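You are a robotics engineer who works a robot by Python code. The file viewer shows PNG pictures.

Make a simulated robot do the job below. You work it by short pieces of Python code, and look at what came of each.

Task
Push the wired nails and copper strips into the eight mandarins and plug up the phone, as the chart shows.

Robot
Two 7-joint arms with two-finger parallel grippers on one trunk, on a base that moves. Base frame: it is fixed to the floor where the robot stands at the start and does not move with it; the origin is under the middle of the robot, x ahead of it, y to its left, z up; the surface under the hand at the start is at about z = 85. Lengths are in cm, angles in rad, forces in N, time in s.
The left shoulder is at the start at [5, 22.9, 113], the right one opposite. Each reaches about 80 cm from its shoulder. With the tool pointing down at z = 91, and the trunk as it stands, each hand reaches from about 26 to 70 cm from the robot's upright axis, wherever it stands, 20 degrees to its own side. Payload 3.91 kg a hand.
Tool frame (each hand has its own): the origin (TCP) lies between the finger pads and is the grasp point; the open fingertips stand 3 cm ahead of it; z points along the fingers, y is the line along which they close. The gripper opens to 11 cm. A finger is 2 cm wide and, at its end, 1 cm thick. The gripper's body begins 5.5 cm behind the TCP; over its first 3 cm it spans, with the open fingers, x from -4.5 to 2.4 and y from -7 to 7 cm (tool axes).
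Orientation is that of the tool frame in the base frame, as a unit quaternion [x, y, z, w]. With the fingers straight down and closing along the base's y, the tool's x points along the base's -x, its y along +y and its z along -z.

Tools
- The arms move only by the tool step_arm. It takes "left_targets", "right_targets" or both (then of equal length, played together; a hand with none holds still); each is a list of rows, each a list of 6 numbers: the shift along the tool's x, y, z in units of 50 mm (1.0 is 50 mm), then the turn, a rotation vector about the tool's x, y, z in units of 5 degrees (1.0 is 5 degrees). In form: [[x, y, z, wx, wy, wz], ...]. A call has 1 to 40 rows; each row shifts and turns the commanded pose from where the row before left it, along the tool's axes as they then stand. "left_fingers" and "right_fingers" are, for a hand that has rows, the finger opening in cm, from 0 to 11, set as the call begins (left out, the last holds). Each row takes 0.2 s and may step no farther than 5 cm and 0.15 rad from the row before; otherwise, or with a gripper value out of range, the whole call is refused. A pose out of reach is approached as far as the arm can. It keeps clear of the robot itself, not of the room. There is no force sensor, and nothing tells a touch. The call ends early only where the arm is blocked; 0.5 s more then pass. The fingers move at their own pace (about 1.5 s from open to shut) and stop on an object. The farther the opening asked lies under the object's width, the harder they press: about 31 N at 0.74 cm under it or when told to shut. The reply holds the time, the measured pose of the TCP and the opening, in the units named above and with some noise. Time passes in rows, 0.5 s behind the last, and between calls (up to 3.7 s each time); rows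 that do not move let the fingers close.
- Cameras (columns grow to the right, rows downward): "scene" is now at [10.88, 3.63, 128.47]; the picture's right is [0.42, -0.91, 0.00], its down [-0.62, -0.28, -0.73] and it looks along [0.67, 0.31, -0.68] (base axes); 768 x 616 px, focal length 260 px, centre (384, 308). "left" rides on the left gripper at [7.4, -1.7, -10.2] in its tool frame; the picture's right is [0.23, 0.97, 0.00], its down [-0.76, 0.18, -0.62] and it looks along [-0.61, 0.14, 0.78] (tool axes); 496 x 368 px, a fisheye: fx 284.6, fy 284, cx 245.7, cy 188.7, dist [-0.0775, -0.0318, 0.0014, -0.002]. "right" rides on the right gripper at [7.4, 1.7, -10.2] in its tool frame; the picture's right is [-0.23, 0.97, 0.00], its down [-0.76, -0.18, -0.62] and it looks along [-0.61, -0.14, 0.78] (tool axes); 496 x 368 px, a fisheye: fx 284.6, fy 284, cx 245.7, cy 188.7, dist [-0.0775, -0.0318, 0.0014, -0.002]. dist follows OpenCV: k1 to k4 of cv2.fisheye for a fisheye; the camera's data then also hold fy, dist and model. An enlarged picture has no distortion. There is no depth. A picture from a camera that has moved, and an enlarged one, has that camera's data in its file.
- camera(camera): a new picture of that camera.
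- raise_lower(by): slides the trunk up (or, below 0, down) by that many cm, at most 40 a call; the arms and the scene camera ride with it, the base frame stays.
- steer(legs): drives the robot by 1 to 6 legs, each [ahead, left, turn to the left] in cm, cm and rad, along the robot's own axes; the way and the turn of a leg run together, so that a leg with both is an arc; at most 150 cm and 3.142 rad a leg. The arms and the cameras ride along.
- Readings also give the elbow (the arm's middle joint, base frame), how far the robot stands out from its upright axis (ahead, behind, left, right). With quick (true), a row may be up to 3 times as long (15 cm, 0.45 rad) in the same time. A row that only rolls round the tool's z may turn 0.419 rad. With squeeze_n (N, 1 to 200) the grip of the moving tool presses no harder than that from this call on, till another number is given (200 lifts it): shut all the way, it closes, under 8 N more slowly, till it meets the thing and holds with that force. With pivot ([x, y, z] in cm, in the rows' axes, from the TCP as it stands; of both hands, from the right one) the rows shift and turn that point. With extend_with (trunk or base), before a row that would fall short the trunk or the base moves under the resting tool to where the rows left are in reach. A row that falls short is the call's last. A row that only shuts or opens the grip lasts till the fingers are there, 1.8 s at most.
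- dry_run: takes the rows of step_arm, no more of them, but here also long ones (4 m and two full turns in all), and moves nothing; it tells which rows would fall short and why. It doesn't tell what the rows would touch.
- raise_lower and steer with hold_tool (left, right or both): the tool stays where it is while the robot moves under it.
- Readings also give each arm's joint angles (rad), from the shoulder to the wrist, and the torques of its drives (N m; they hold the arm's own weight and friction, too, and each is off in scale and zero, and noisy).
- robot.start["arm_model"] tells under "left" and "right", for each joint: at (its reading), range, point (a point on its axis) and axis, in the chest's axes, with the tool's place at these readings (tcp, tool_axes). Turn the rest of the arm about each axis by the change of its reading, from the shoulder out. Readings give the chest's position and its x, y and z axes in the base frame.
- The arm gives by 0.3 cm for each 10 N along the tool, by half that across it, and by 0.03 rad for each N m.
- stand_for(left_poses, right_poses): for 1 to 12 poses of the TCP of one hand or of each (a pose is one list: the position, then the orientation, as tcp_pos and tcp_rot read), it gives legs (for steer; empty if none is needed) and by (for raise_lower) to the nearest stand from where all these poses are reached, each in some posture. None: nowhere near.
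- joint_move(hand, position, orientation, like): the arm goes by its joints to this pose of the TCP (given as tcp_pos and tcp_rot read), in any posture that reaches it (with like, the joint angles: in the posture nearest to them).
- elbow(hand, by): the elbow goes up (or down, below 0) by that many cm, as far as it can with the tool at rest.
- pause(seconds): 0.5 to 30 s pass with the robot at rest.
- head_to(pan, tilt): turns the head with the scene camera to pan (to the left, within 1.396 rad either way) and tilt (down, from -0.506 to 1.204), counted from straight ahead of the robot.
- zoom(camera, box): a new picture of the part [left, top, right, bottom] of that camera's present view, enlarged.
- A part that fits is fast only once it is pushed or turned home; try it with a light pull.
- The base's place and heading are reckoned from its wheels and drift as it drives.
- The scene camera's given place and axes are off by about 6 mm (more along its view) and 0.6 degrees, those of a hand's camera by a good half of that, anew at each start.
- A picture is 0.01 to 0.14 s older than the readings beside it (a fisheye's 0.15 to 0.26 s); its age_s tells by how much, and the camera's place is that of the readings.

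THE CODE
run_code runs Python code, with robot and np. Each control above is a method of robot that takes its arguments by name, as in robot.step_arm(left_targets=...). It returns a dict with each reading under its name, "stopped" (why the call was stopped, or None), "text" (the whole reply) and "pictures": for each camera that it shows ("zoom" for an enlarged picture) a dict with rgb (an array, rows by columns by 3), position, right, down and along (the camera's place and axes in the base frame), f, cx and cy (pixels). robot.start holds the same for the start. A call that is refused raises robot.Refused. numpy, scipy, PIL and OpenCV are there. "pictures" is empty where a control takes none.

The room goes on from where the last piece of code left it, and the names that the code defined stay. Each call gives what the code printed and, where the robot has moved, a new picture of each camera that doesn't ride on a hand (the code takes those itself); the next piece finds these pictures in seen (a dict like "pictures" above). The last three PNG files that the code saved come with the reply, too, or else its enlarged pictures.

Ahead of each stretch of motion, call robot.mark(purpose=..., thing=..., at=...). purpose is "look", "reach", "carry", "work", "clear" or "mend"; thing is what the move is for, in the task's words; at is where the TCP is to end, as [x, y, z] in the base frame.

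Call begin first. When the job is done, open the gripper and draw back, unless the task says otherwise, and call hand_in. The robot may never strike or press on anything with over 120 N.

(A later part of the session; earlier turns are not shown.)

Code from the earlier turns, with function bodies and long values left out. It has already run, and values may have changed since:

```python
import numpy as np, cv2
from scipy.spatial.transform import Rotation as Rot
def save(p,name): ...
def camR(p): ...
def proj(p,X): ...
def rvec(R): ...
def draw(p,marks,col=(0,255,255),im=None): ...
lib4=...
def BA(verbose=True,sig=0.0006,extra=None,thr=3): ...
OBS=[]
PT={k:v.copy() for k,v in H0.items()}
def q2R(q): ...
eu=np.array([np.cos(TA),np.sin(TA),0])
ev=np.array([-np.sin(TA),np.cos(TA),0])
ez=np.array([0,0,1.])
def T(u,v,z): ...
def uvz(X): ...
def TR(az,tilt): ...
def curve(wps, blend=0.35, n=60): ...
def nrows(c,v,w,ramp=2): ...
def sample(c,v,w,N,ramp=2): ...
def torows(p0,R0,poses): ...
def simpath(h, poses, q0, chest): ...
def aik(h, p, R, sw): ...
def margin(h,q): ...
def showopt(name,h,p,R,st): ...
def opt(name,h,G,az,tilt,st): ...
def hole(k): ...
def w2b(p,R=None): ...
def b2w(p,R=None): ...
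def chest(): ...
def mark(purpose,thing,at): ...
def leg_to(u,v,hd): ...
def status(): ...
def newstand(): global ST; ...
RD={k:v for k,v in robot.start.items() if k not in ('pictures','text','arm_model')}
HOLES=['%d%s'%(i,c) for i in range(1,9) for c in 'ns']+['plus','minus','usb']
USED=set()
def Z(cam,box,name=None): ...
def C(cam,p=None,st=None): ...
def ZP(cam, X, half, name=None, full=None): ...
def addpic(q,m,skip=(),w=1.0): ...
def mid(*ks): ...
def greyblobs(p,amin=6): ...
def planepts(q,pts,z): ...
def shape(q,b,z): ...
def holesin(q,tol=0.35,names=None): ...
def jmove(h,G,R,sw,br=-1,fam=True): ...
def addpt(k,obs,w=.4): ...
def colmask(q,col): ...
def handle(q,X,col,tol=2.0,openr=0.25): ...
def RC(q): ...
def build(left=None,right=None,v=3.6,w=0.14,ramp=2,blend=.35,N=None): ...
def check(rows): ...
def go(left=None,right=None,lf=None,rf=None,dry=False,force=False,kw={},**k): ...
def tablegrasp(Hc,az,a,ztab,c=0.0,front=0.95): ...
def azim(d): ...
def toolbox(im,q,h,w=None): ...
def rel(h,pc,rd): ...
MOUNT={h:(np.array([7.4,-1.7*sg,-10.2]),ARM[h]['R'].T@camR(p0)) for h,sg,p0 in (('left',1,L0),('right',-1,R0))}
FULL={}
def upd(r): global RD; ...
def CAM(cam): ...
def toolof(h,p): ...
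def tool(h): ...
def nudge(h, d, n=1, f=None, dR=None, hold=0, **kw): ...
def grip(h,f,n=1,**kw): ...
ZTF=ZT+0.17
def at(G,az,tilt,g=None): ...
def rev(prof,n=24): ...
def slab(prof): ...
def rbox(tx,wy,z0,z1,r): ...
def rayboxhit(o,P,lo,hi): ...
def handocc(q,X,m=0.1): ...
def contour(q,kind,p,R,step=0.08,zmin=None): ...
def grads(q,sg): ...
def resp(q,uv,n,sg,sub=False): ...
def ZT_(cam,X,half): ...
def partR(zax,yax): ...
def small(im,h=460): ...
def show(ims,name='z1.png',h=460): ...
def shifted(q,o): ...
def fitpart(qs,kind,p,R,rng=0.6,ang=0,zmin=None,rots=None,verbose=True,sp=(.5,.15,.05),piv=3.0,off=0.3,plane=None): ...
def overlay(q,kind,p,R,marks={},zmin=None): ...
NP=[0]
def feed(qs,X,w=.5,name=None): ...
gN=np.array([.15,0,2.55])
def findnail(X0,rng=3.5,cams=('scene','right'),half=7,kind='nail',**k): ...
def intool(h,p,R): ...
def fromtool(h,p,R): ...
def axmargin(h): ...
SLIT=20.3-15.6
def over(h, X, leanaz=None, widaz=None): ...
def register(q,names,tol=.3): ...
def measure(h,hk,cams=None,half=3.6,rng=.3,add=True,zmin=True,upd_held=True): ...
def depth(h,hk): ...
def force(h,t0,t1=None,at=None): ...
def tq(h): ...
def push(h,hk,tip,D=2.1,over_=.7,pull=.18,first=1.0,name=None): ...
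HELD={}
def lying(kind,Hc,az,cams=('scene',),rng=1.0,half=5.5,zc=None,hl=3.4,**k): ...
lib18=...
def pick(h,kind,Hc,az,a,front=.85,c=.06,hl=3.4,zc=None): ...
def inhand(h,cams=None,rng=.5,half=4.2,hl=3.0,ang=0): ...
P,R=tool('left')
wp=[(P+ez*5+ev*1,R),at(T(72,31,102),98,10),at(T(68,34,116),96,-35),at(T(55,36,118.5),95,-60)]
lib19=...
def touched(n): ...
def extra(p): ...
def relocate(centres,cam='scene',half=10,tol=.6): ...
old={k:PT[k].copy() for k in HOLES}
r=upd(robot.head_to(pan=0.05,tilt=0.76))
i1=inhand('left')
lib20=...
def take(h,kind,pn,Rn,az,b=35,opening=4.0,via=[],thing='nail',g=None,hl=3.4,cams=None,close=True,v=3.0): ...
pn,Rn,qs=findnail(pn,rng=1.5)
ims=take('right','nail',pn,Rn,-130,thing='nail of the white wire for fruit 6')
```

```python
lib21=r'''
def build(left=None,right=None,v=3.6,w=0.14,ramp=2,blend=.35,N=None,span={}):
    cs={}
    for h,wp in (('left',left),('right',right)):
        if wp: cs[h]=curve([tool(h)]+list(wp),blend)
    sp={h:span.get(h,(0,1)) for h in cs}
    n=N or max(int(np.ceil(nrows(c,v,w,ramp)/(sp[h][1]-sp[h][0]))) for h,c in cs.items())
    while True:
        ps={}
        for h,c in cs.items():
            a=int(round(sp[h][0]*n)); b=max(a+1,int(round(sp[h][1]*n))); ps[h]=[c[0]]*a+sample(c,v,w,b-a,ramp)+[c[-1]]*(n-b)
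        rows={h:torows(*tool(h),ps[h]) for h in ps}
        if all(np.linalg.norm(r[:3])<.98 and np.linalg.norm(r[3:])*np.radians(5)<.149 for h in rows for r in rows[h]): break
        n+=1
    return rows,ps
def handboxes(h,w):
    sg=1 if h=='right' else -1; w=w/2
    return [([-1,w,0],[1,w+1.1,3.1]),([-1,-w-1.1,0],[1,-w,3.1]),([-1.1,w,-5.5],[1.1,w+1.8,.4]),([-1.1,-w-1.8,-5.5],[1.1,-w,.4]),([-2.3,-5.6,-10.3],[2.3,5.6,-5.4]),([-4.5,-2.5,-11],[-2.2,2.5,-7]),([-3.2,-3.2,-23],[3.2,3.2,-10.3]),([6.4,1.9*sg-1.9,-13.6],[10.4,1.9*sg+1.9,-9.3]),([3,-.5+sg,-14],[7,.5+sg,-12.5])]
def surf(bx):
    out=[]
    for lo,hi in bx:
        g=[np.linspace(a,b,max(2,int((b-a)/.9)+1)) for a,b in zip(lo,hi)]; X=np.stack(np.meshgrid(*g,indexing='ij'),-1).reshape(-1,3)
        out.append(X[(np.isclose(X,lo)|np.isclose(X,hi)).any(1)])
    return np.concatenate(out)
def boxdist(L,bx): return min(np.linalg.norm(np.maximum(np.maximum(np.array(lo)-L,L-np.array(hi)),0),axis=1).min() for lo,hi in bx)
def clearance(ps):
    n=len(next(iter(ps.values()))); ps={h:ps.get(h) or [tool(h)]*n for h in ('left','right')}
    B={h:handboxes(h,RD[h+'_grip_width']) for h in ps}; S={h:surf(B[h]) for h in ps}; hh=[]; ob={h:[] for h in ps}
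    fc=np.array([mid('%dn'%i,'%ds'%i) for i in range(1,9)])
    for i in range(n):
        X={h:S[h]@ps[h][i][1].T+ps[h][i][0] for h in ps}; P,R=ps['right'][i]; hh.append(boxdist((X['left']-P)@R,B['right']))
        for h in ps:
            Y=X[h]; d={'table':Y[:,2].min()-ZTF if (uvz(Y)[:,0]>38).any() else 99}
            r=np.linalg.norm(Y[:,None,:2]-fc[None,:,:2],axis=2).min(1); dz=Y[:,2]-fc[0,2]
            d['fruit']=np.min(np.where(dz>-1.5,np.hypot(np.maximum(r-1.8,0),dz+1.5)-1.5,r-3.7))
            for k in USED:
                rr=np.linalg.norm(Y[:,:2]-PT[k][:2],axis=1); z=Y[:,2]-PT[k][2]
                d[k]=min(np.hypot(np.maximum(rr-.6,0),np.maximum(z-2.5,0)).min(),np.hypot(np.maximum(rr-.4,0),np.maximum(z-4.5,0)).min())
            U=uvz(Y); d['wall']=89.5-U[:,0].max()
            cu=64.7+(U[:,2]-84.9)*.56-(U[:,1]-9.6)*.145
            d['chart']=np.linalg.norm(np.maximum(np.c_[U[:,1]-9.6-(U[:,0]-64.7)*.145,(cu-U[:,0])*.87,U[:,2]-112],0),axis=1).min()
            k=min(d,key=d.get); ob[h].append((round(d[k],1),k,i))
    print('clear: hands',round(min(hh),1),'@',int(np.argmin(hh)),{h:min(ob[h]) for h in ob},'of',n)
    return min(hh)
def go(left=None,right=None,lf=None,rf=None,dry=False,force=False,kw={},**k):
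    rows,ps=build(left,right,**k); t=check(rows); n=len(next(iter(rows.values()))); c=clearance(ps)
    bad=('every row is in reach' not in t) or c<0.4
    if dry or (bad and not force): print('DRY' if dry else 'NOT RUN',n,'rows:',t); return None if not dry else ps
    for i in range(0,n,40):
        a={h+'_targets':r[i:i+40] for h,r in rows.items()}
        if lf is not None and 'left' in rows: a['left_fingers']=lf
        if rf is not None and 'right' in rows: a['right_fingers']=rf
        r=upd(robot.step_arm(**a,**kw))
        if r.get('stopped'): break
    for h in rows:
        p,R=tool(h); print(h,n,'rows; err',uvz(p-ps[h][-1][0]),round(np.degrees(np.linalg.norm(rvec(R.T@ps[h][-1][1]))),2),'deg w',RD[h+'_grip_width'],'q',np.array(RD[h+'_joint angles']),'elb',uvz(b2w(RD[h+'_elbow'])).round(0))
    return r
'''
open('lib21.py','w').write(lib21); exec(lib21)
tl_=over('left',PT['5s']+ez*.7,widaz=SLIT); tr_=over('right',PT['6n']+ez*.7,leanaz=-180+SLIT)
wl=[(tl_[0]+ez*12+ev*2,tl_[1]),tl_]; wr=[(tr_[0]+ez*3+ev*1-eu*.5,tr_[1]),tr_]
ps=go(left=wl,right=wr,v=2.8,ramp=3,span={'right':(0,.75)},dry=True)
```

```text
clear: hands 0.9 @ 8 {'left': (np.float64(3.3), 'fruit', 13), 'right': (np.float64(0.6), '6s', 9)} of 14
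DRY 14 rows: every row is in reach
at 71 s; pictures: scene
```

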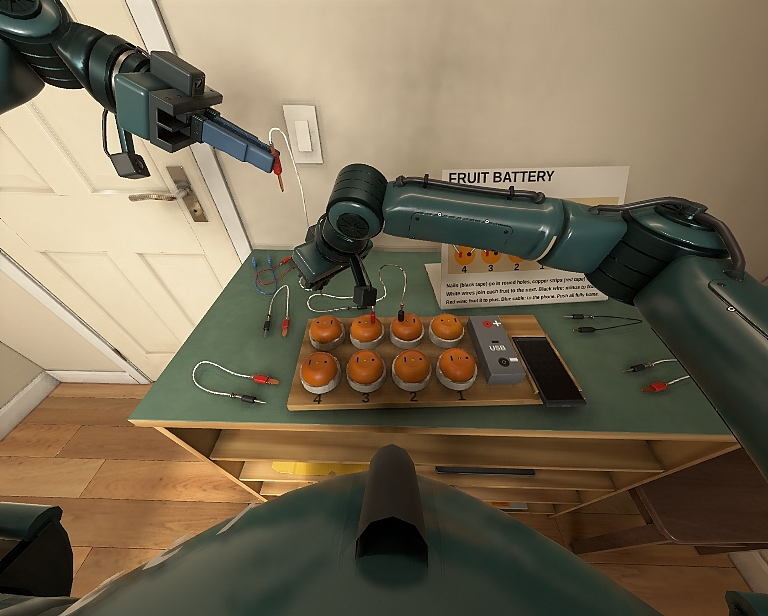

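```python
wl=[(tl_[0]+ez*7+ev*2.5+eu*1.5,tl_[1]),(tl_[0]+ez*1.5,tl_[1]),tl_]
mark('carry','copper strip into fruit 5, nail into fruit 6',tl_[0])
r=go(left=wl,right=wr,v=2.8,ramp=3,span={'right':(0,.7)})
ps,Rs,i1=measure('left','5s',half=3,add=False); pn,Rn,i2=measure('right','6n',half=3,add=False,upd_held=False)
show(i1+i2,h=420)
```

```text
clear: hands 2.6 @ 9 {'left': (np.float64(3.3), 'fruit', 14), 'right': (np.float64(0.6), '6s', 9)} of 15
left 15 rows; err [ 0.15 -0.04  0.02] 0.33 deg w 1.19 q [ 1.43  1.1  -1.6   1.83  2.45 -0.8  -1.24] elb [ 28.  70. 111.]
right 15 rows; err [-0.03 -0.18 -0.24] 0.47 deg w 1.02 q [ 1.6   0.12 -1.6   1.83  0.98 -1.57  1.63] elb [ 43.  -4. 114.]
strip tip [53.2  32.56 92.1 ] axis [0.01 0.01 1.  ] wid az -175.2 inl [(61, 0.93), (135, 0.76)] offs [0.02, 0.02]
left 5s tip-hole [0.1  0.03 0.79] tilt [0.3 0.6] slip [-0.02 -0.03 -0.1 ] 0.8 [('scene', ['5s', '5n'], [0.01, 0.0]), ('left', ['5s', '5n'], [0.0, -0.02])]
nail tip [53.49 26.98 91.83] axis [0.02 0.   1.  ] wid az -45.2 inl [(72, 1.0), (153, 0.55)] offs [0.01, 0.01]
right 6n tip-hole [ 0.03 -0.19  0.52] tilt [1.  0.1] slip [-0.06 -0.01 -0.02] 1.2 [('scene', ['6n'], [0.01, 0.0]), ('right', ['6n'], [-0.02, 0.01])]
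at 74 s; pictures: scene, z1.png
```

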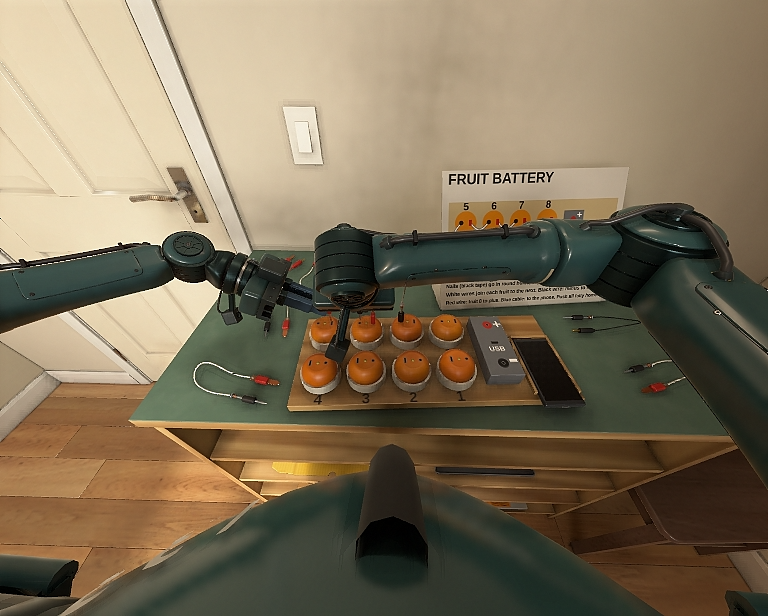

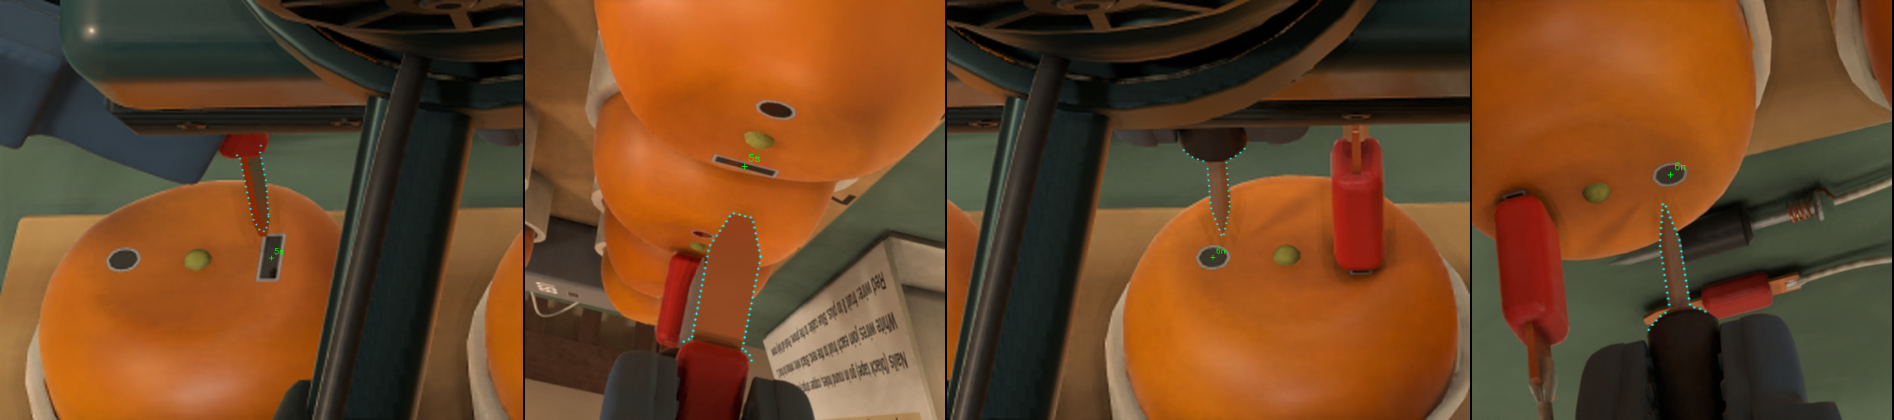

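```python
lib22=r'''
def steps(h,ds,f=None,**kw):
    p,R=tool(h); rows=[[float(x) for x in np.r_[R.T@d/5,0,0,0]] for d in ds]; a={h+'_targets':rows}
    if f is not None: a[h+'_fingers']=f
    r=upd(robot.step_arm(**a,**kw)); p2,R2=tool(h); d=np.sum(ds,0)
    print('  asked',uvz(d),'got',uvz(p2-p),'w',RD[h+'_grip_width'])
def depth(h,hk):
    p_,R_=fromtool(h,*HELD[h][1:]); d=uvz(p_-PT[hk]); print('  ',h,hk,'by arm',d,end=' '); return -d[2]
def fixbox(h,X,half):
    pc=C(CAM(h)); uv=proj(pc,X); hw=half*pc['f']/np.linalg.norm(X-pc['position']); return [uv[0]-hw,uv[1]-hw,uv[0]+hw,uv[1]+hw]
def push(h,hk,tip,D=2.1,over_=.75,pull=.18,first=1.0,name=None,ax=None):
    ax=-ez if ax is None else ax
    P,R=tool(h); mark('work',name or hk,P+PT[hk]+ax*D-tip); t0=tq(h); d=PT[hk]+ax*first-tip; dz=d@ax; lat=d-ax*dz; gap=dz-first
    a=max(0,min(.3,gap-.3)); steps(h,[lat+ax*a]+[ax*(dz-a)/4]*4); F=force(h,t0); depth(h,hk); print('F',F)
    dd=(fromtool(h,*HELD[h][1:])[0]-PT[hk])@ax
    if F@uvz(ax)>5 or dd<first-.35: print('RESISTS'); return [ZP('scene',PT[hk]-ax,3.2),ZP(h,PT[hk]-ax*.6,2.2)]
    steps(h,[ax*(D-first+over_)/4]*4); F=force(h,t0); depth(h,hk); print('F',F); bx=fixbox(h,PT[hk]-ax*.3,2.4); a=Z(h,bx)
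    if pull is None: return [a,ZP('scene',PT[hk]-ax,3.2)]
    steps(h,[-ax*(over_+pull)/2]*2); F=force(h,t0); depth(h,hk); print('F',F); b=Z(h,bx)
    return [a,b,ZP('scene',PT[hk]-ax,3.2)]
def letgo(h,hk,opening,back=.16,thing='',ax=None):
    P,R=tool(h); mark('clear',thing,P-R[:,2]*6)
    if back: steps(h,[(-ez if ax is None else ax)*back])
    grip(h,opening); USED.add(hk); HELD.pop(h,None)
    if hk[0].isdigit(): touched(int(hk[0]))
    return tool(h)
'''
open('lib22.py','w').write(lib22); exec(lib22)
ims=push('left','5s',ps,name='push copper strip into fruit 5'); show(ims,h=400)
```

```text
asked [-0.1  -0.03 -1.79] got [-0.13 -0.1  -1.87] w 1.19
   left 5s by arm [-0.04 -0.08 -1.08] F [-0.04  1.18  0.94]
  asked [ 0.    0.   -1.85] got [ 0.03  0.04 -1.1 ] w 1.19
   left 5s by arm [ 0.02 -0.08 -2.16] F [ -1.17   1.27 -11.16]
  asked [0.   0.   0.93] got [-0.04  0.05  0.24] w 1.19
   left 5s by arm [-0.04  0.   -1.95] F [-1.39  2.64  2.6 ]
at 78 s; pictures: scene, z1.png
```

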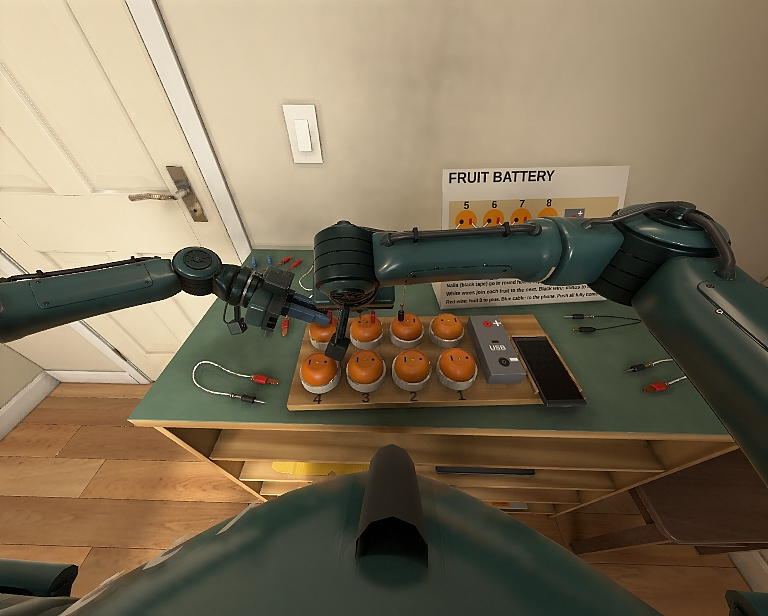

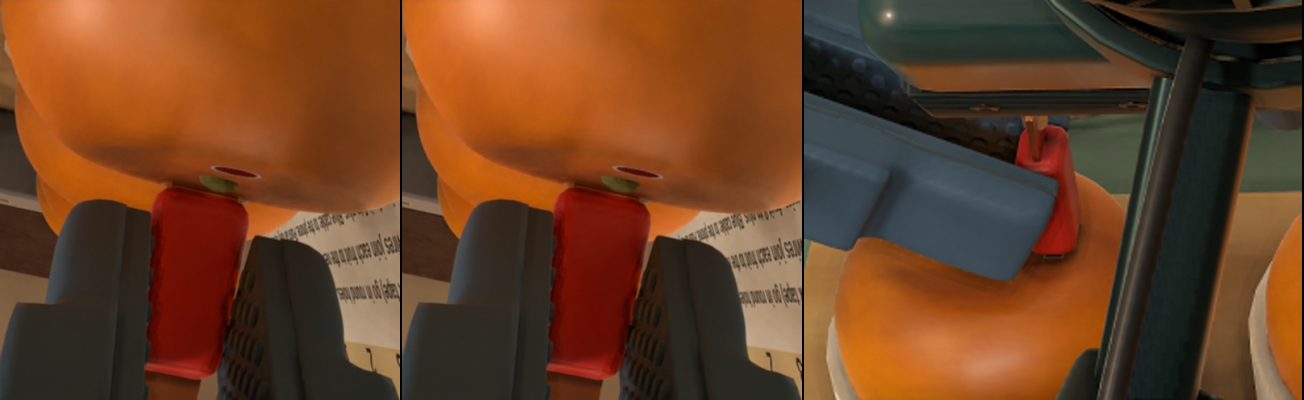

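```python
P,R=letgo('left','5s',2.4,thing='copper strip in fruit 5')
r=go(left=[(P-R[:,2]*4,R),(P-R[:,2]*8+ez*5,R)],v=3)
pn,Rn,i2=measure('right','6n',half=3,add=False,upd_held=False)
ims=push('right','6n',pn,name='push nail into fruit 6'); show(i2+ims,h=360)
```

```text
asked [ 0.    0.   -0.16] got [ 0.01 -0.   -0.03] w 1.19
left grip 2.4 moved [ 0.    0.09 -0.27] [ 0.03  0.06 -0.08]
clear: hands 4.3 @ 0 {'left': (np.float64(0.6), '5s', 0), 'right': (np.float64(0.4), '6s', 0)} of 6
left 6 rows; err [-0.03 -0.22  0.18] 0.24 deg w 2.4 q [ 1.55  1.26 -1.56  1.8   2.53 -1.03 -1.23] elb [ 24.  72. 112.]
nail tip [53.49 26.98 91.83] axis [ 0.02 -0.    1.  ] wid az -45.3 inl [(73, 0.99), (156, 0.54)] offs [0.01, 0.01]
right 6n tip-hole [ 0.04 -0.19  0.52] tilt [ 0.9 -0.1] slip [-0.06 -0.   -0.02] 1.2 [('scene', ['6n'], [0.0, 0.0]), ('right', ['6n'], [-0.02, 0.01])]
  asked [-0.04  0.19 -1.52] got [-0.1   0.3  -1.49] w 1.02
   right 6n by arm [-0.11  0.11 -1.02] F [ 0.41  0.02 -0.49]
  asked [ 0.    0.   -1.85] got [ 0.06 -0.09 -1.08] w 1.02
   right 6n by arm [-0.01  0.02 -2.09] F [ -0.36   1.6  -15.12]
  asked [0.   0.   0.93] got [0.03 0.29 0.09] w 1.02
   right 6n by arm [-0.02  0.31 -2.01] F [0.34 0.41 0.73]
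at 83 s; pictures: scene, z1.png
```

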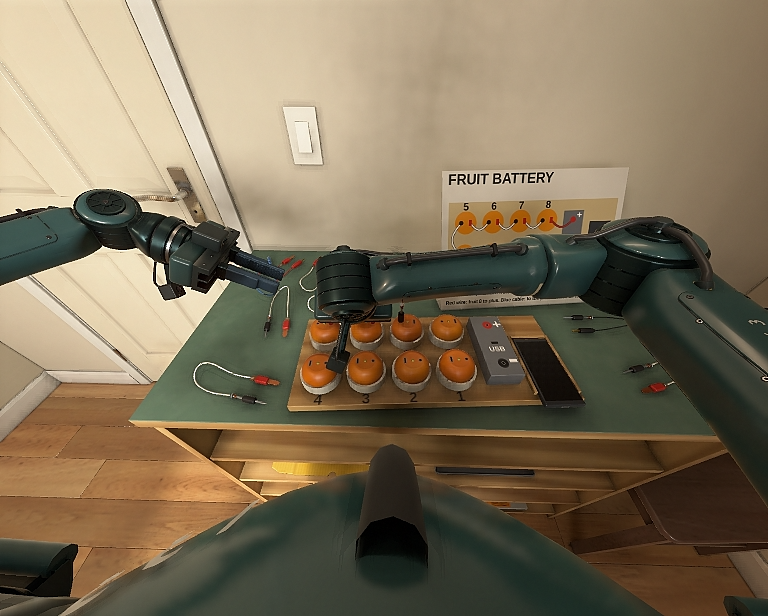

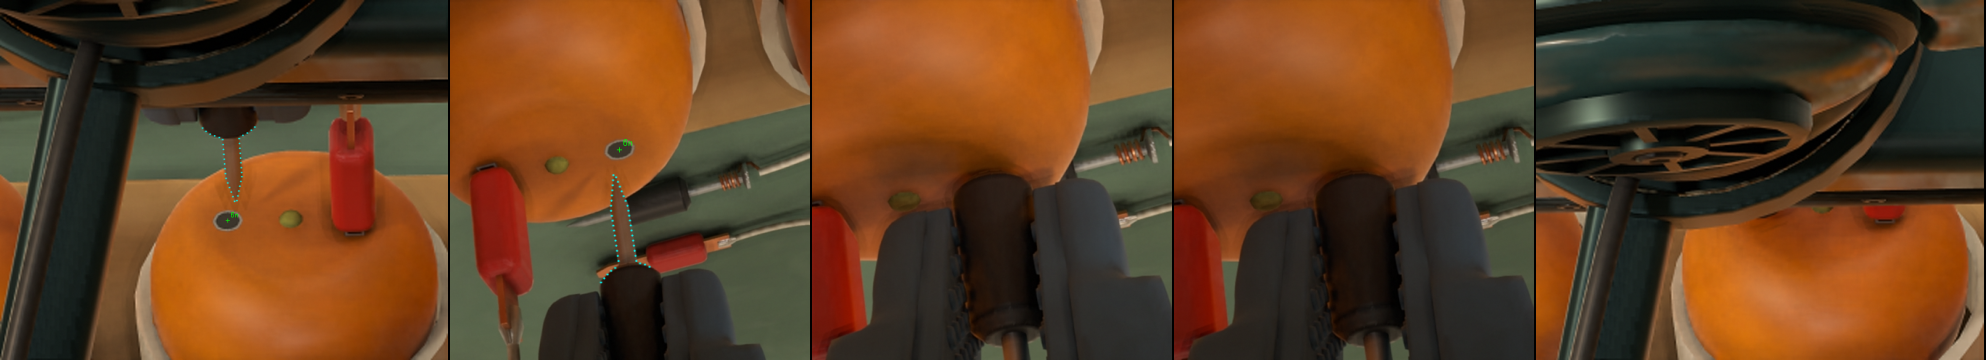

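```python
lib23=r'''
def stem(p):
    im=cv2.GaussianBlur(np.asarray(p['rgb']).astype(np.float32),(0,0),1); r,g,b=im[...,0],im[...,1],im[...,2]
    m=((g>.72*r)&(b<.55*g)&(g>25)).astype(np.uint8); n,lab,st,cen=cv2.connectedComponentsWithStats(m)
    c=[i for i in range(1,n) if 150<st[i,4]<4000]
    if not c: return None
    return cen[min(c,key=lambda i:np.linalg.norm(cen[i]-248))]
def stayed(a,b):
    s1,s2=stem(a),stem(b)
    if s1 is None or s2 is None: print('no stem'); return False
    d=np.linalg.norm(s1-s2)*4.8/496; print('fruit shift against the hand',round(d,3),'cm'); return d<.04
'''
open('lib23.py','w').write(lib23); exec(lib23)
bx=fixbox('right',PT['6n']+ez*.3,2.4); a=Z('right',bx)
steps('right',[ez*.2]); b=Z('right',bx); ok=stayed(a,b)
if ok:
    P,R=letgo('right','6n',1.7,back=.25,thing='nail in fruit 6')
show([a,b,CAM('right')],h=360)
Hc,az,ims=lying('strip',T(46.2,-27.5,85),107,half=8); print(uvz(Hc),az); show(ims+[ZP('scene',T(55,-27,85),16)],'z2.png')
```

```text
asked [0.  0.  0.2] got [ 0.07 -0.27  0.43] w 1.02
fruit shift against the hand 0.004 cm
  asked [ 0.    0.   -0.25] got [-0.14  0.08 -0.54] w 1.02
right grip 1.74 moved [-0.08  0.    0.17] [ 0.01  0.03 -0.39]
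strip tip [ 45.53 -24.5   85.23] axis [ 0.3  -0.95 -0.  ] wid az -162.6 inl [(224, 0.94)] offs [0.0]
[ 46.55 -27.74  85.23] 107.43808867201193
at 85 s; pictures: scene, z1.png, z2.png
```

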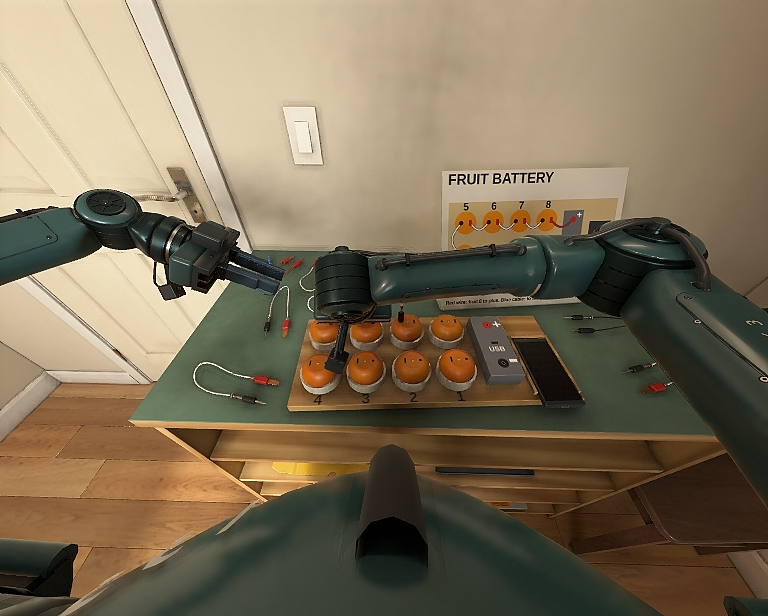

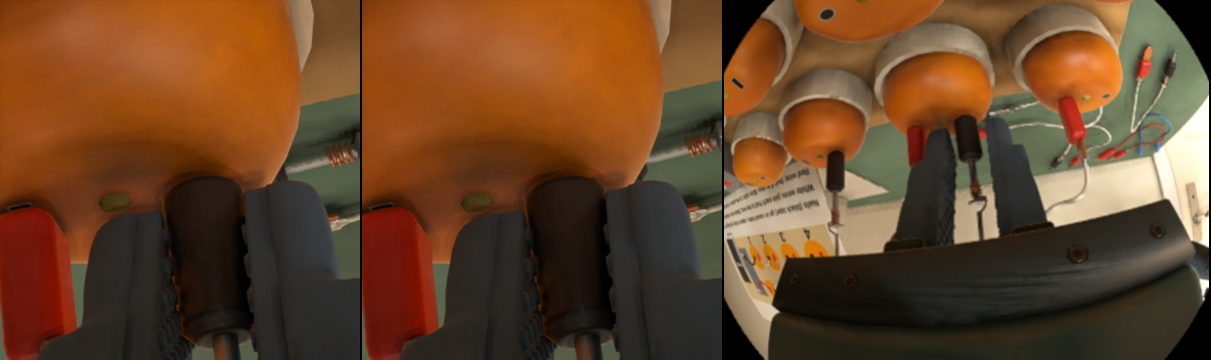

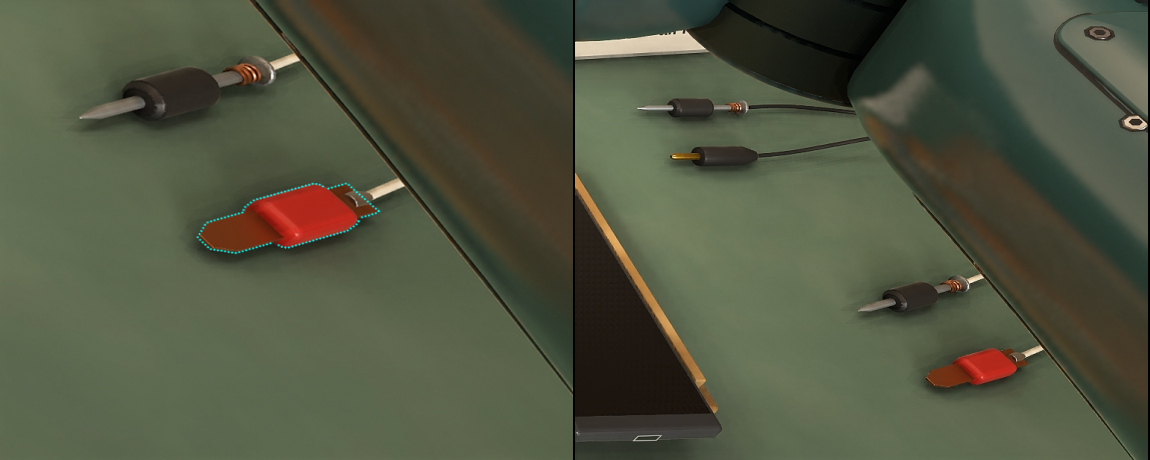

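```python
lib4=lib4.replace("ks=np.tile([.03,.03,.03,.0007,.0007,.0007],len(keys))","ks=np.concatenate([[.02,.02,.02,.0005,.0005,.0005] if k[0]=='scene' else [.1,.1,.1,.002,.002,.002] for k in keys])")
open('lib4.py','w').write(lib4); exec(lib4)
lib24=r'''
KF={}; LOG=[]; CONTACT={'left':False,'right':False}
def rawcam(cam):
    if ('raw',cam) not in FULL:
        p=robot.camera(camera=cam)['pictures'][cam]; p['cam']=cam; FULL[('raw',cam)]=p
    return FULL[('raw',cam)]
def meas2(h):
    p=rawcam(h); t,Rm=MOUNT[h]; R1=camR(p)@Rm.T; p1=p['position']-R1@t
    p2=np.array(RD[h+'_tcp_pos']); R2=q2R(RD[h+'_tcp_rot']); return (p1,R1),(p2,R2)
def rawb(h):
    (p1,R1),(p2,R2)=meas2(h); return (p1+p2)/2,R1@Rot.from_rotvec(rvec(R1.T@R2)/2).as_matrix()
def toolb(h):
    if CONTACT[h]: return rawb(h)
    k=KF.get(h)
    if k is None:
        p,R=rawb(h); KF[h]=k=dict(p=p,R=R,var=.08**2,t=RD['clock'])
    elif k['t']!=RD['clock']:
        p,R=rawb(h); (p1,_),(p2,_)=meas2(h); LOG.append((h,k['var'],p1-k['p'],p2-k['p'])); K=k['var']/(k['var']+.08**2)
        if np.linalg.norm(p-k['p'])>.5: print('  (filter reset',h,uvz(p-k['p']),')'); K=1
        k['p']=k['p']+K*(p-k['p']); k['R']=k['R']@Rot.from_rotvec(rvec(k['R'].T@R)*max(K,.5)).as_matrix(); k['var']=min(k['var']*(1-K) if K<1 else 1,.08**2); k['t']=RD['clock']
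    return k['p'],k['R']
def tool(h): return b2w(*toolb(h))
def SA(**a):
    for h in ('left','right'):
        if h+'_targets' in a and h not in KF and not CONTACT[h]: toolb(h)
    r=upd(robot.step_arm(**a))
    for h in ('left','right'):
        k=KF.get(h)
        if k is None: continue
        L=0
        for x in a.get(h+'_targets',[]):
            k['p']=k['p']+k['R']@np.array(x[:3])*5; k['R']=k['R']@Rot.from_rotvec(np.array(x[3:])*np.radians(5)).as_matrix(); L+=np.linalg.norm(x[:3])*5+np.linalg.norm(x[3:])*2
        k['var']+=(.015+.08*min(1,L/15))**2
    if r.get('stopped'): KF.clear()
    return r
def setcam(p):
    h=p['cam']
    if h!='scene':
        P,R=toolb(h); t,Rm=MOUNT[h]; p=dict(p); p['position']=P+R@t; p['right'],p['down'],p['along']=(R@Rm).T
    return p
def CAM(cam): return setcam(rawcam(cam))
def Z(cam,box,name=None):
    p=robot.zoom(camera=cam,box=[float(b) for b in box])['pictures']['zoom']; p['cam']=cam
    if name: save(p,name)
    return setcam(p)
def drive(u,v,hd,**k):
    leg=leg_to(u,v,hd); print('leg',leg); r=upd(robot.steer(legs=[leg],**k)); newstand(); KF.clear(); status(); return r
'''
open('lib24.py','w').write(lib24); exec(lib24)
import re
for nm in ('lib21','lib22'):
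    s=globals()[nm].replace('upd(robot.step_arm(**a,**kw))','SA(**a,**kw)'); globals()[nm]=s
lib22=lib22.replace("t0=tq(h); d=PT[hk]+ax*first-tip","t0=tq(h); d=PT[hk]+ax*first-tip").replace("    steps(h,[ax*(D-first+over_)/4]*4)","    CONTACT[h]=True; steps(h,[ax*(D-first+over_)/4]*4)").replace("grip(h,opening); USED.add(hk)","grip(h,opening); CONTACT[h]=False; USED.add(hk)").replace("pull=.18","pull=.28").replace("back=.16","back=.24").replace("b=Z(h,bx)\n","b=Z(h,bx); OK[h]=stayed(a,b) if hk[0].isdigit() else False\n")
lib22+=r'''
OK={}
def nudge(h,d,n=1,f=None,dR=None,hold=0,**kw):
    p,R=tool(h); rows=[[float(x) for x in np.r_[R.T@d/5/n,np.zeros(3) if dR is None else R.T@dR/n/np.radians(5)]]]*n+[[0.]*6]*hold
    a={h+'_targets':rows}
    if f is not None: a[h+'_fingers']=f
    r=SA(**a,**kw); p2,R2=tool(h); print('  asked',uvz(d),'got',uvz(p2-p),'w',RD[h+'_grip_width'])
def grip(h,f,n=1,**kw):
    r=SA(**{h+'_targets':[[0.]*6]*n,h+'_fingers':f},**kw); print(h,'grip',RD[h+'_grip_width'])
'''
for nm in ('lib21','lib22'): open(nm+'.py','w').write(globals()[nm]); exec(globals()[nm])
FULL.clear()
BA(extra=extra); print({k:uvz(PT[k]).round(2).tolist() for k in ('7s','8n','plus','1n','4s')},[ (k,PT[k][2].round(2)) for k in PT if k[0]=='W'])
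HW7,azW7=Hc,az
pg,Rg=tablegrasp(HW7,azW7,50,ZTF,c=.06,front=.85); showopt('W7','right',pg,Rg,chest())
P,R=tool('right')
wr=[(P-R[:,2]*5,R),at(T(44,18,104),-175,-25),at(T(44,-5,101),160,0),at(T(45,-22,95),115,40),(pg+ez*2,Rg)]
ps=go(right=wr,dry=True); Q,E,PP=simpath('right',ps['right'],RD['right_joint angles'],chest())
for i in range(0,len(Q),3): print(Q[i],E[i],uvz(PP[i,3]).round(0))
```

```text
n 176 median res 0.15 cost 37.2 it 5
scene [0.2  0.   0.31] [-0.11 -0.01 -0.43] sd [0.12 0.14 0.13] [0.12 0.12 0.1 ]
left [0.   0.41 0.38] [-0.41  0.14  0.06] sd [0.09 0.13 0.1 ] [0.14 0.13 0.12]
right [-0.34 -0.02  0.94] [-0.07 -0.01 -0.02] sd [0.09 0.12 0.1 ] [0.13 0.13 0.12]
stand 1 [0.07 0.19 0.01] -0.028 sd [0.06 0.07]
stand 2 [0.14 0.26 0.  ] 0.138 sd [0.08 0.09]
pose noise rms 0.032 0.0004
bad []
{'7s': [54.55, 16.62, 91.31], '8n': [54.95, 11.2, 91.3], 'plus': [55.85, 1.88, 89.88], '1n': [46.32, 7.91, 91.3], '4s': [43.87, 34.3, 91.31]} [('W1nt', np.float64(85.52)), ('W1st', np.float64(85.31)), ('W3nt', np.float64(85.41)), ('W5st', np.float64(85.25)), ('W5nt', np.float64(85.37)), ('W4st', np.float64(85.26)), ('W4nt', np.float64(85.42)), ('W3st', np.float64(85.31))]
W7 right wrist [ 44. -64. -13.] L 58.1
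    br 1 sw [80, 100, 120] best 120 [ 1.5   1.14 -2.07  0.76 -0.55  1.8  -2.38] 0.2
    br -1 sw [80, 100, 120] best 120 [ 1.5   1.14 -2.07  0.76  2.59 -1.8   0.76] 0.2
clear: hands 6.0 @ 0 {'left': (np.float64(8.5), '5s', 0), 'right': (np.float64(0.1), '6n', 0)} of 24
DRY 24 rows: every row is in reach
[ 1.57  0.11 -1.63  1.84  0.94 -1.56  1.67] [0. 0.] [ 44.  -4. 113.]
[ 1.68  0.21 -1.48  2.05  1.18 -1.71  1.71] [0. 0.] [ 43.  -7. 116.]
[ 1.74  0.46 -1.32  2.22  1.51 -1.79  1.71] [0. 0.] [ 41. -14. 118.]
[ 1.7   0.82 -1.29  2.25  1.69 -1.79  1.6 ] [0. 0.] [ 35. -24. 116.]
[ 1.63  1.13 -1.3   2.12  1.81 -1.81  1.43] [0. 0.] [ 28. -30. 114.]
[ 1.54  1.32 -1.34  1.87  1.95 -1.79  1.32] [0. 0.] [ 22. -32. 113.]
[ 1.46  1.38 -1.39  1.53  2.11 -1.82  1.24] [0. 0.] [ 21. -32. 112.]
[ 1.31  1.28 -1.47  1.04  2.26 -1.86  1.02] [0. 0.] [ 23. -32. 110.]
at 85 s; pictures: scene
```

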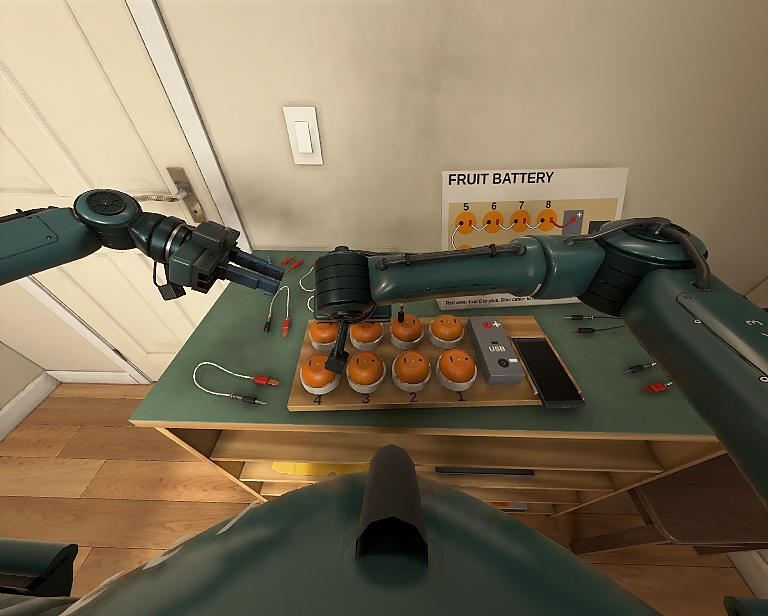

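```python
pg,Rg=tablegrasp(HW7,azW7,45,ZTF,c=.06,front=.85)
wr=[(P-R[:,2]*6,R),at(T(43,18,104),-175,-25),at(T(44,-5,101),160,0),at(T(45.5,-23,94),115,36),(pg+ez*2,Rg)]
mark('reach','copper strip of the white wire on the right',pg)
r=go(right=wr,rf=None,v=3.8,kw={}) if False else None
rows,ps=build(right=wr,v=3.8); print(check(rows)); clearance(ps)
SA(right_targets=rows['right'][:4]) if False else None
# keep the fingers narrow till they are off the nail, then open on the way
r=go(right=wr,rf=1.74,v=3.8,dry=True)
```

```text
every row is in reach
clear: hands 6.0 @ 0 {'left': (np.float64(8.5), '5s', 0), 'right': (np.float64(0.1), '6n', 0)} of 22
clear: hands 6.0 @ 0 {'left': (np.float64(8.5), '5s', 0), 'right': (np.float64(0.1), '6n', 0)} of 22
DRY 22 rows: every row is in reach
at 85 s; pictures: scene
```

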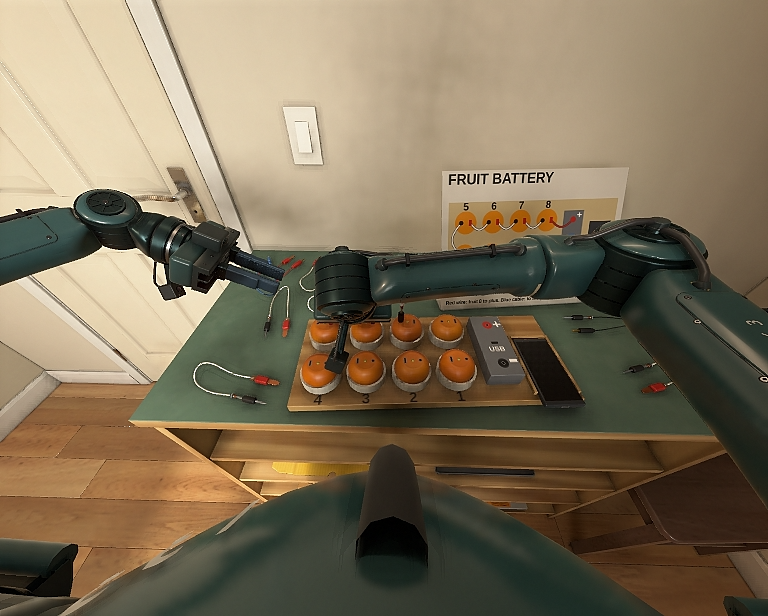

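```python
r=go(right=wr,v=3.8)
Hc,az,ims=lying('strip',HW7,azW7,cams=('scene','right'),rng=.6); print(uvz(Hc),az)
show(ims+[ZP('scene',mid('5s','7s')+ez*5,14)])
```

```text
clear: hands 6.0 @ 0 {'left': (np.float64(8.5), '5s', 0), 'right': (np.float64(0.1), '6n', 0)} of 22
right 22 rows; err [ 0.1  -0.08 -0.09] 0.2 deg w 1.74 q [ 1.27  1.23 -1.48  0.9   2.24 -1.84  0.94] elb [ 24. -31. 109.]
strip tip [ 45.34 -24.31  85.44] axis [ 0.3  -0.95 -0.  ] wid az -162.4 inl [(225, 0.94), (257, 0.95)] offs [0.03, 0.04]
[ 46.36 -27.55  85.43] 107.55331102495248
at 90 s; pictures: scene, z1.png
```

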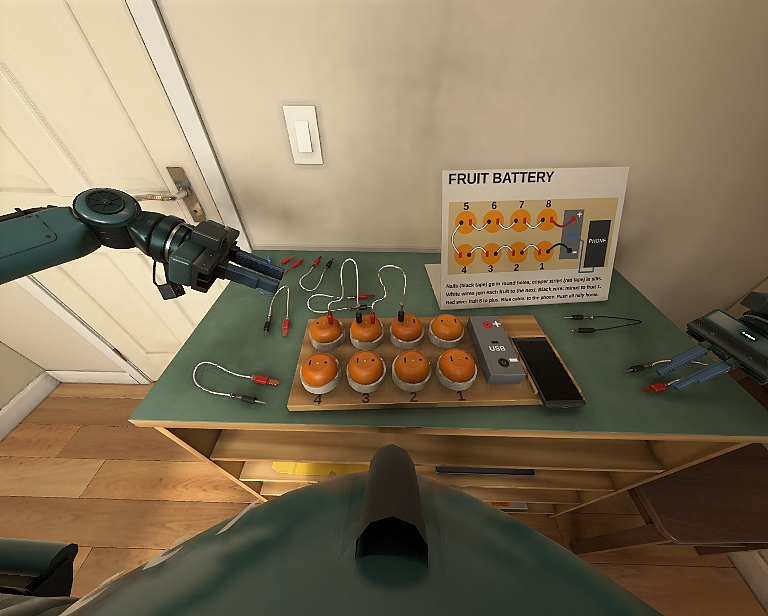

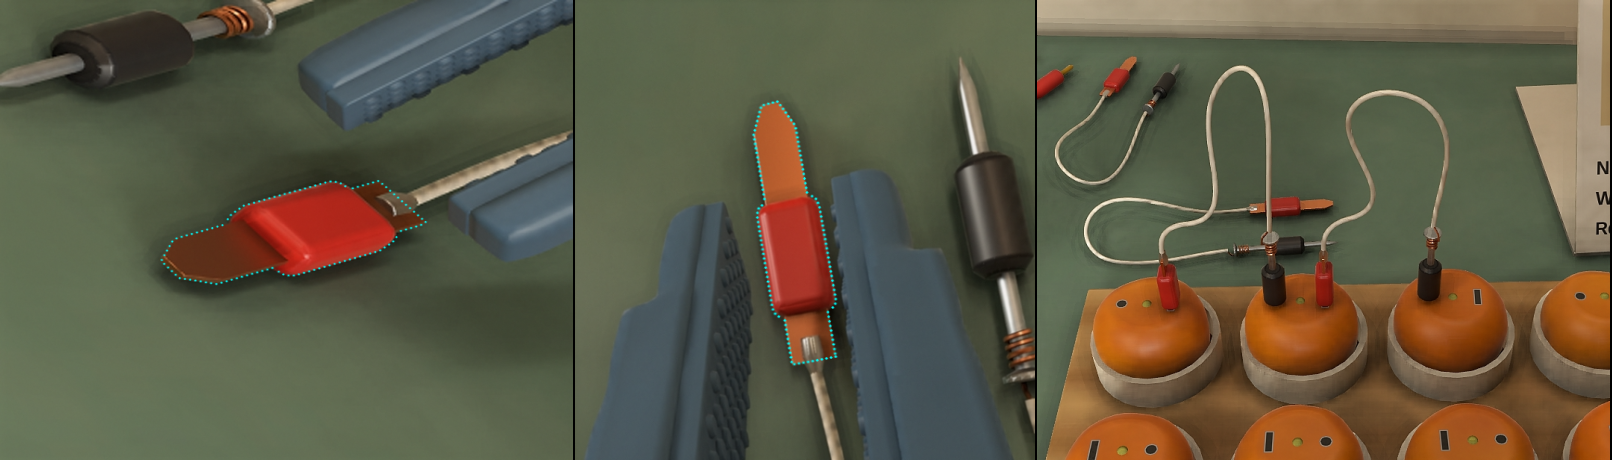

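```python
lib18=lib18.replace("def pick(h,kind,Hc,az,a,front=.85,c=.06,hl=3.4,zc=None):","def pick(h,kind,Hc,az,a,front=.85,c=.06,hl=3.4,opening=3.0):").replace("go(**{h:[(pg,Rg)]},v=1.0)","go(**{h:[(pg,Rg)],h[0]+'f':opening},v=0.9)")
open('lib18.py','w').write(lib18); exec(lib18)
Hc[2]=85.28
ims=pick('right','strip',Hc,az,45); show(ims,h=400)
P,R=tool('right')
wr=[(P+ez*6,R),at(T(46,-26,101),125,25),at(T(45,-18,112),170,0),at(T(45,-4,119),-130,-25),at(T(46,15,120),-85,-45)]
wl=[at(T(44,38,103),120,-40,gN),at(T(41,27,102),150,-35,gN)]
ps=go(right=wr,left=wl,dry=True,v=3,ramp=4); Q,E,PP=simpath('right',ps['right'],RD['right_joint angles'],chest())
for i in range(0,len(Q),4): print(Q[i],E[i],uvz(PP[i,3]).round(0))
for azz in (150,175): opt('take','left',T(46,19,100),azz,-35,chest())
opt('8n','left',hole('8n'),180,-35,chest()); opt('7s','right',hole('7s'),-85,-45,chest())
```

```text
clear: hands 66.1 @ 4 {'left': (np.float64(8.5), '5s', 0), 'right': (np.float64(-0.0), 'table', 4)} of 5
right 5 rows; err [ 0.06 -0.03  0.03] 0.14 deg w 3.02 q [ 1.22  1.22 -1.48  0.89  2.25 -1.81  0.92] elb [ 24. -31. 109.]
F [-1.01  0.29 -3.37]
  asked [0.  0.  0.1] got [0.03 0.01 0.07] w 1.18
corner over table 0.17 margin [0.39 1.8 ]
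clear: hands 14.3 @ 29 {'left': (np.float64(8.4), '5s', 1), 'right': (np.float64(0.5), 'table', 0)} of 30
DRY 30 rows: left hand would fall short: row 21, 22, 23, 24, 25, 26, 27 (row 21: joint 4 at its end (1 is at the shoulder); short by 0.6 cm and 0.017 rad; the last pose is in reach with the trunk moved by -5.0 cm; with extend_with the robot looks for a place from which the rows are in reach)
[ 1.23  1.22 -1.47  0.9   2.25 -1.81  0.93] [0. 0.] [ 24. -31. 109.]
[ 1.42  1.3  -1.41  1.1   2.13 -1.92  1.07] [0. 0.] [ 22. -32. 112.]
[ 2.04  1.32 -1.78  1.47  1.97 -1.99  1.02] [0. 0.] [ 21. -32. 117.]
[ 2.33  1.26 -1.86  1.73  1.94 -1.99  0.8 ] [0. 0.] [ 21. -31. 120.]
[ 2.37  1.23 -1.72  1.87  2.01 -1.88  0.49] [0. 0.] [ 21. -31. 122.]
[ 2.35  1.18 -1.59  1.92  2.12 -1.71  0.13] [0. 0.] [ 22. -30. 122.]
[ 2.19  1.03 -1.49  1.89  2.29 -1.44 -0.23] [0. 0.] [ 27. -28. 123.]
[ 2.01  0.83 -1.39  1.78  2.41 -1.31 -0.54] [0. 0.] [ 33. -24. 123.]
take left wrist [28.  5.  5.] L 29.7
    br 1 sw [60, 80, 100, 120, 140] best 80 [ 1.48  0.4  -1.32  2.26 -2.09  1.62 -1.89] 0.25
    br -1 sw [60, 80, 100, 120, 140] best 80 [ 1.48  0.4  -1.32  2.26  1.05 -1.62  1.25] 0.25
take left wrist [26. -0.  5.] L 31.9
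    br 1 sw [80, 100, 120, 140] best 100 [ 1.8   0.24 -1.58  2.17 -1.95  1.64 -1.3 ] 0.34
    br -1 sw [80, 100, 120, 140] best 100 [ 1.8   0.24 -1.58  2.17  1.19 -1.64  1.84] 0.34
8n left wrist [35. -9. -3.] L 44.3
    br 1 sw [60, 80, 100, 120, 140] best 100 [ 1.65 -0.02 -1.74  1.65 -2.12  1.48 -1.4 ] 0.38
    br -1 sw [60, 80, 100, 120, 140] best 100 [ 1.65 -0.02 -1.74  1.65  1.03 -1.48  1.74] 0.38
7s right wrist [ 48. -19.  -5.] L 43.9
    br 1 sw [60, 80, 100, 120] best 60 [ 1.    0.61 -0.93  1.67 -1.46  1.31  2.34] 0.66
    br -1 sw [60, 80, 100, 120] best 60 [ 1.    0.61 -0.93  1.67  1.68 -1.31 -0.8 ] 0.7
at 93 s; pictures: scene, z1.png
```

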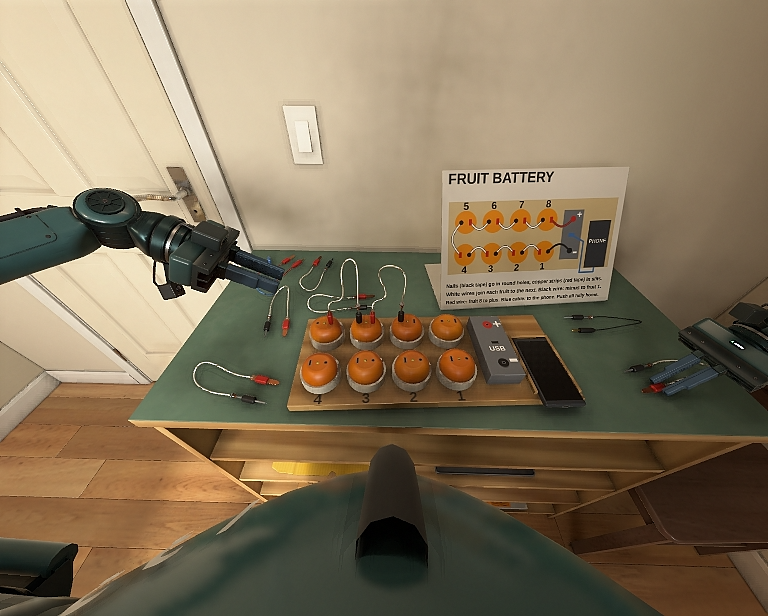

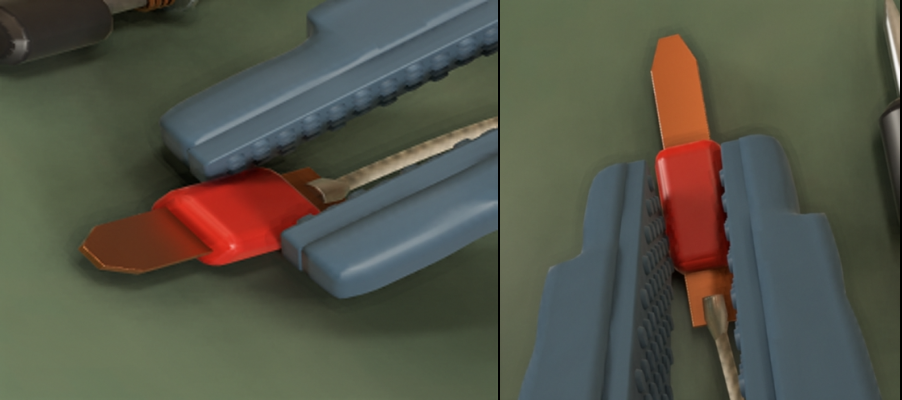

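```python
lib18=lib18.replace("c=.06,hl","c=.14,hl"); open('lib18.py','w').write(lib18); exec(lib18)
wr=[(P+ez*6,R),at(T(47,-26,102),125,22),at(T(46,-20,114),170,-3),at(T(46,-4,120),-130,-27),at(T(46.5,14,119.5),-85,-45)]
wl=[at(T(45,38,103),103,-45,gN),at(T(43.5,24.5,101),120,-35,gN)]
mark('carry','white wire for fruits 7 and 8',wr[-1][0])
r=go(right=wr,left=wl,lf=4.0,v=3,ramp=4,span={'left':(.3,1)})
ims=inhand('right'); show(ims,h=380)
```

```text
clear: hands 14.0 @ 29 {'left': (np.float64(8.2), '5s', 21), 'right': (np.float64(0.5), 'table', 0)} of 30
left 30 rows; err [ 0.04  0.07 -0.02] 0.2 deg w 3.96 q [ 1.89  0.84 -1.65  2.37  1.51 -0.99  0.57] elb [ 34.  65. 119.]
right 30 rows; err [ 0.04  0.06 -0.16] 0.17 deg w 1.17 q [ 2.05  0.84 -1.47  1.77  2.45 -1.3  -0.61] elb [ 32. -24. 123.]
strip tip [ 46.51  14.05 115.88] axis [0.01 0.01 1.  ] wid az 5.5 inl [(224, 0.77), (127, 0.92)] offs [0.05, 0.05]
right in hand [2.24 0.02 5.55] slip [ 0.25  0.02 -0.13] 1.1 b 45.6
  margin [0.47 1.89]
at 100 s; pictures: scene, z1.png
```

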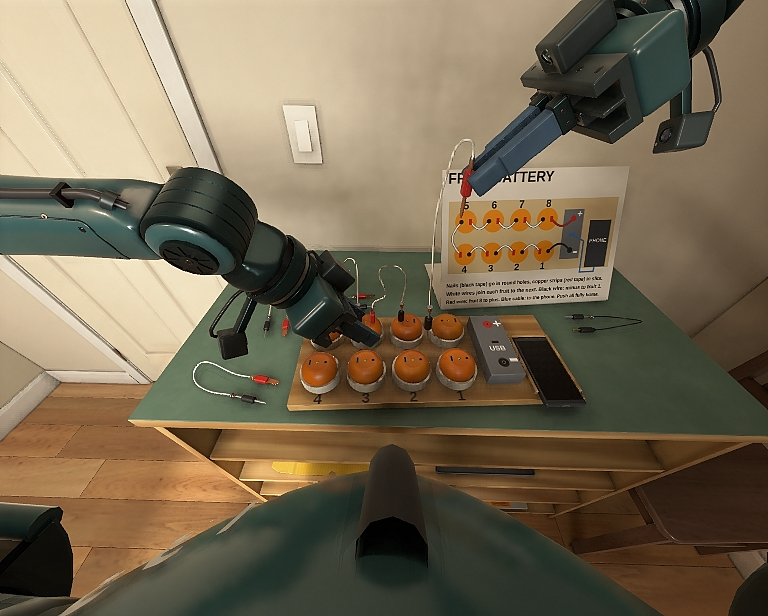

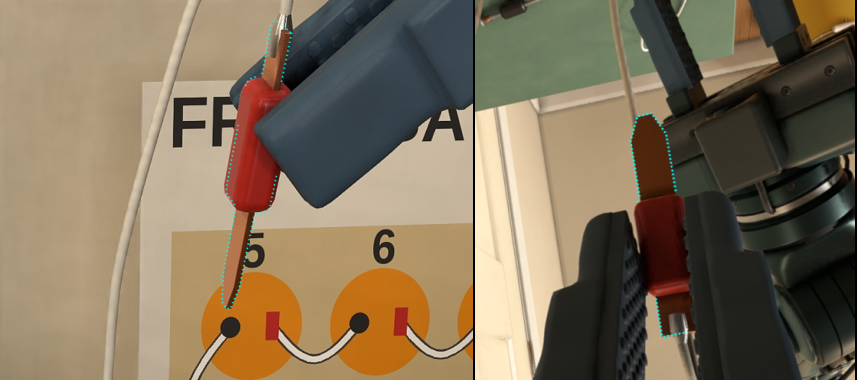

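```python
FULL.clear(); pn,Rn,qs=findnail(T(46.5,15.5,96),rng=3.5,cams=('scene','left'))
i0=[overlay(q,'nail',pn,Rn) for q in qs]
ims=take('left','nail',pn,Rn,122,thing='nail of the white wire for fruit 8'); show(i0+ims,h=320)
```

```text
nail tip [46.15 15.43 96.25] axis [0.02 0.04 1.  ] wid az 0.2 inl [(247, 0.87), (89, 0.97)] offs [0.01, 0.03]
clear: hands 7.4 @ 5 {'left': (np.float64(6.3), '7n', 5), 'right': (np.float64(24.1), '7n', 0)} of 6
left 6 rows; err [ 0.05 -0.01 -0.05] 0.29 deg w 3.96 q [ 1.84  0.48 -1.67  2.14  1.38 -0.99  0.77] elb [ 40.  56. 120.]
nail tip [46.44 15.66 96.22] axis [ 0.04 -0.02  1.  ] wid az 1.0 inl [0, (286, 0.86)] offs [0.0, 0.01]
off [-0.12  0.29  0.06]
  asked [ 0.16 -0.03  0.02] got [0.14 0.01 0.02] w 1.04
nail tip [46.19 15.93 96.2 ] axis [ 0.03 -0.03  1.  ] wid az 0.8 inl [(9, 0.67), (149, 0.81)] offs [0.0, 0.0]
left in hand [2.46 0.01 5.11] slip [ 0.31  0.08 -0.19] 0.6 b 37.3
  margin [0.36 1.57]
at 104 s; pictures: scene
```

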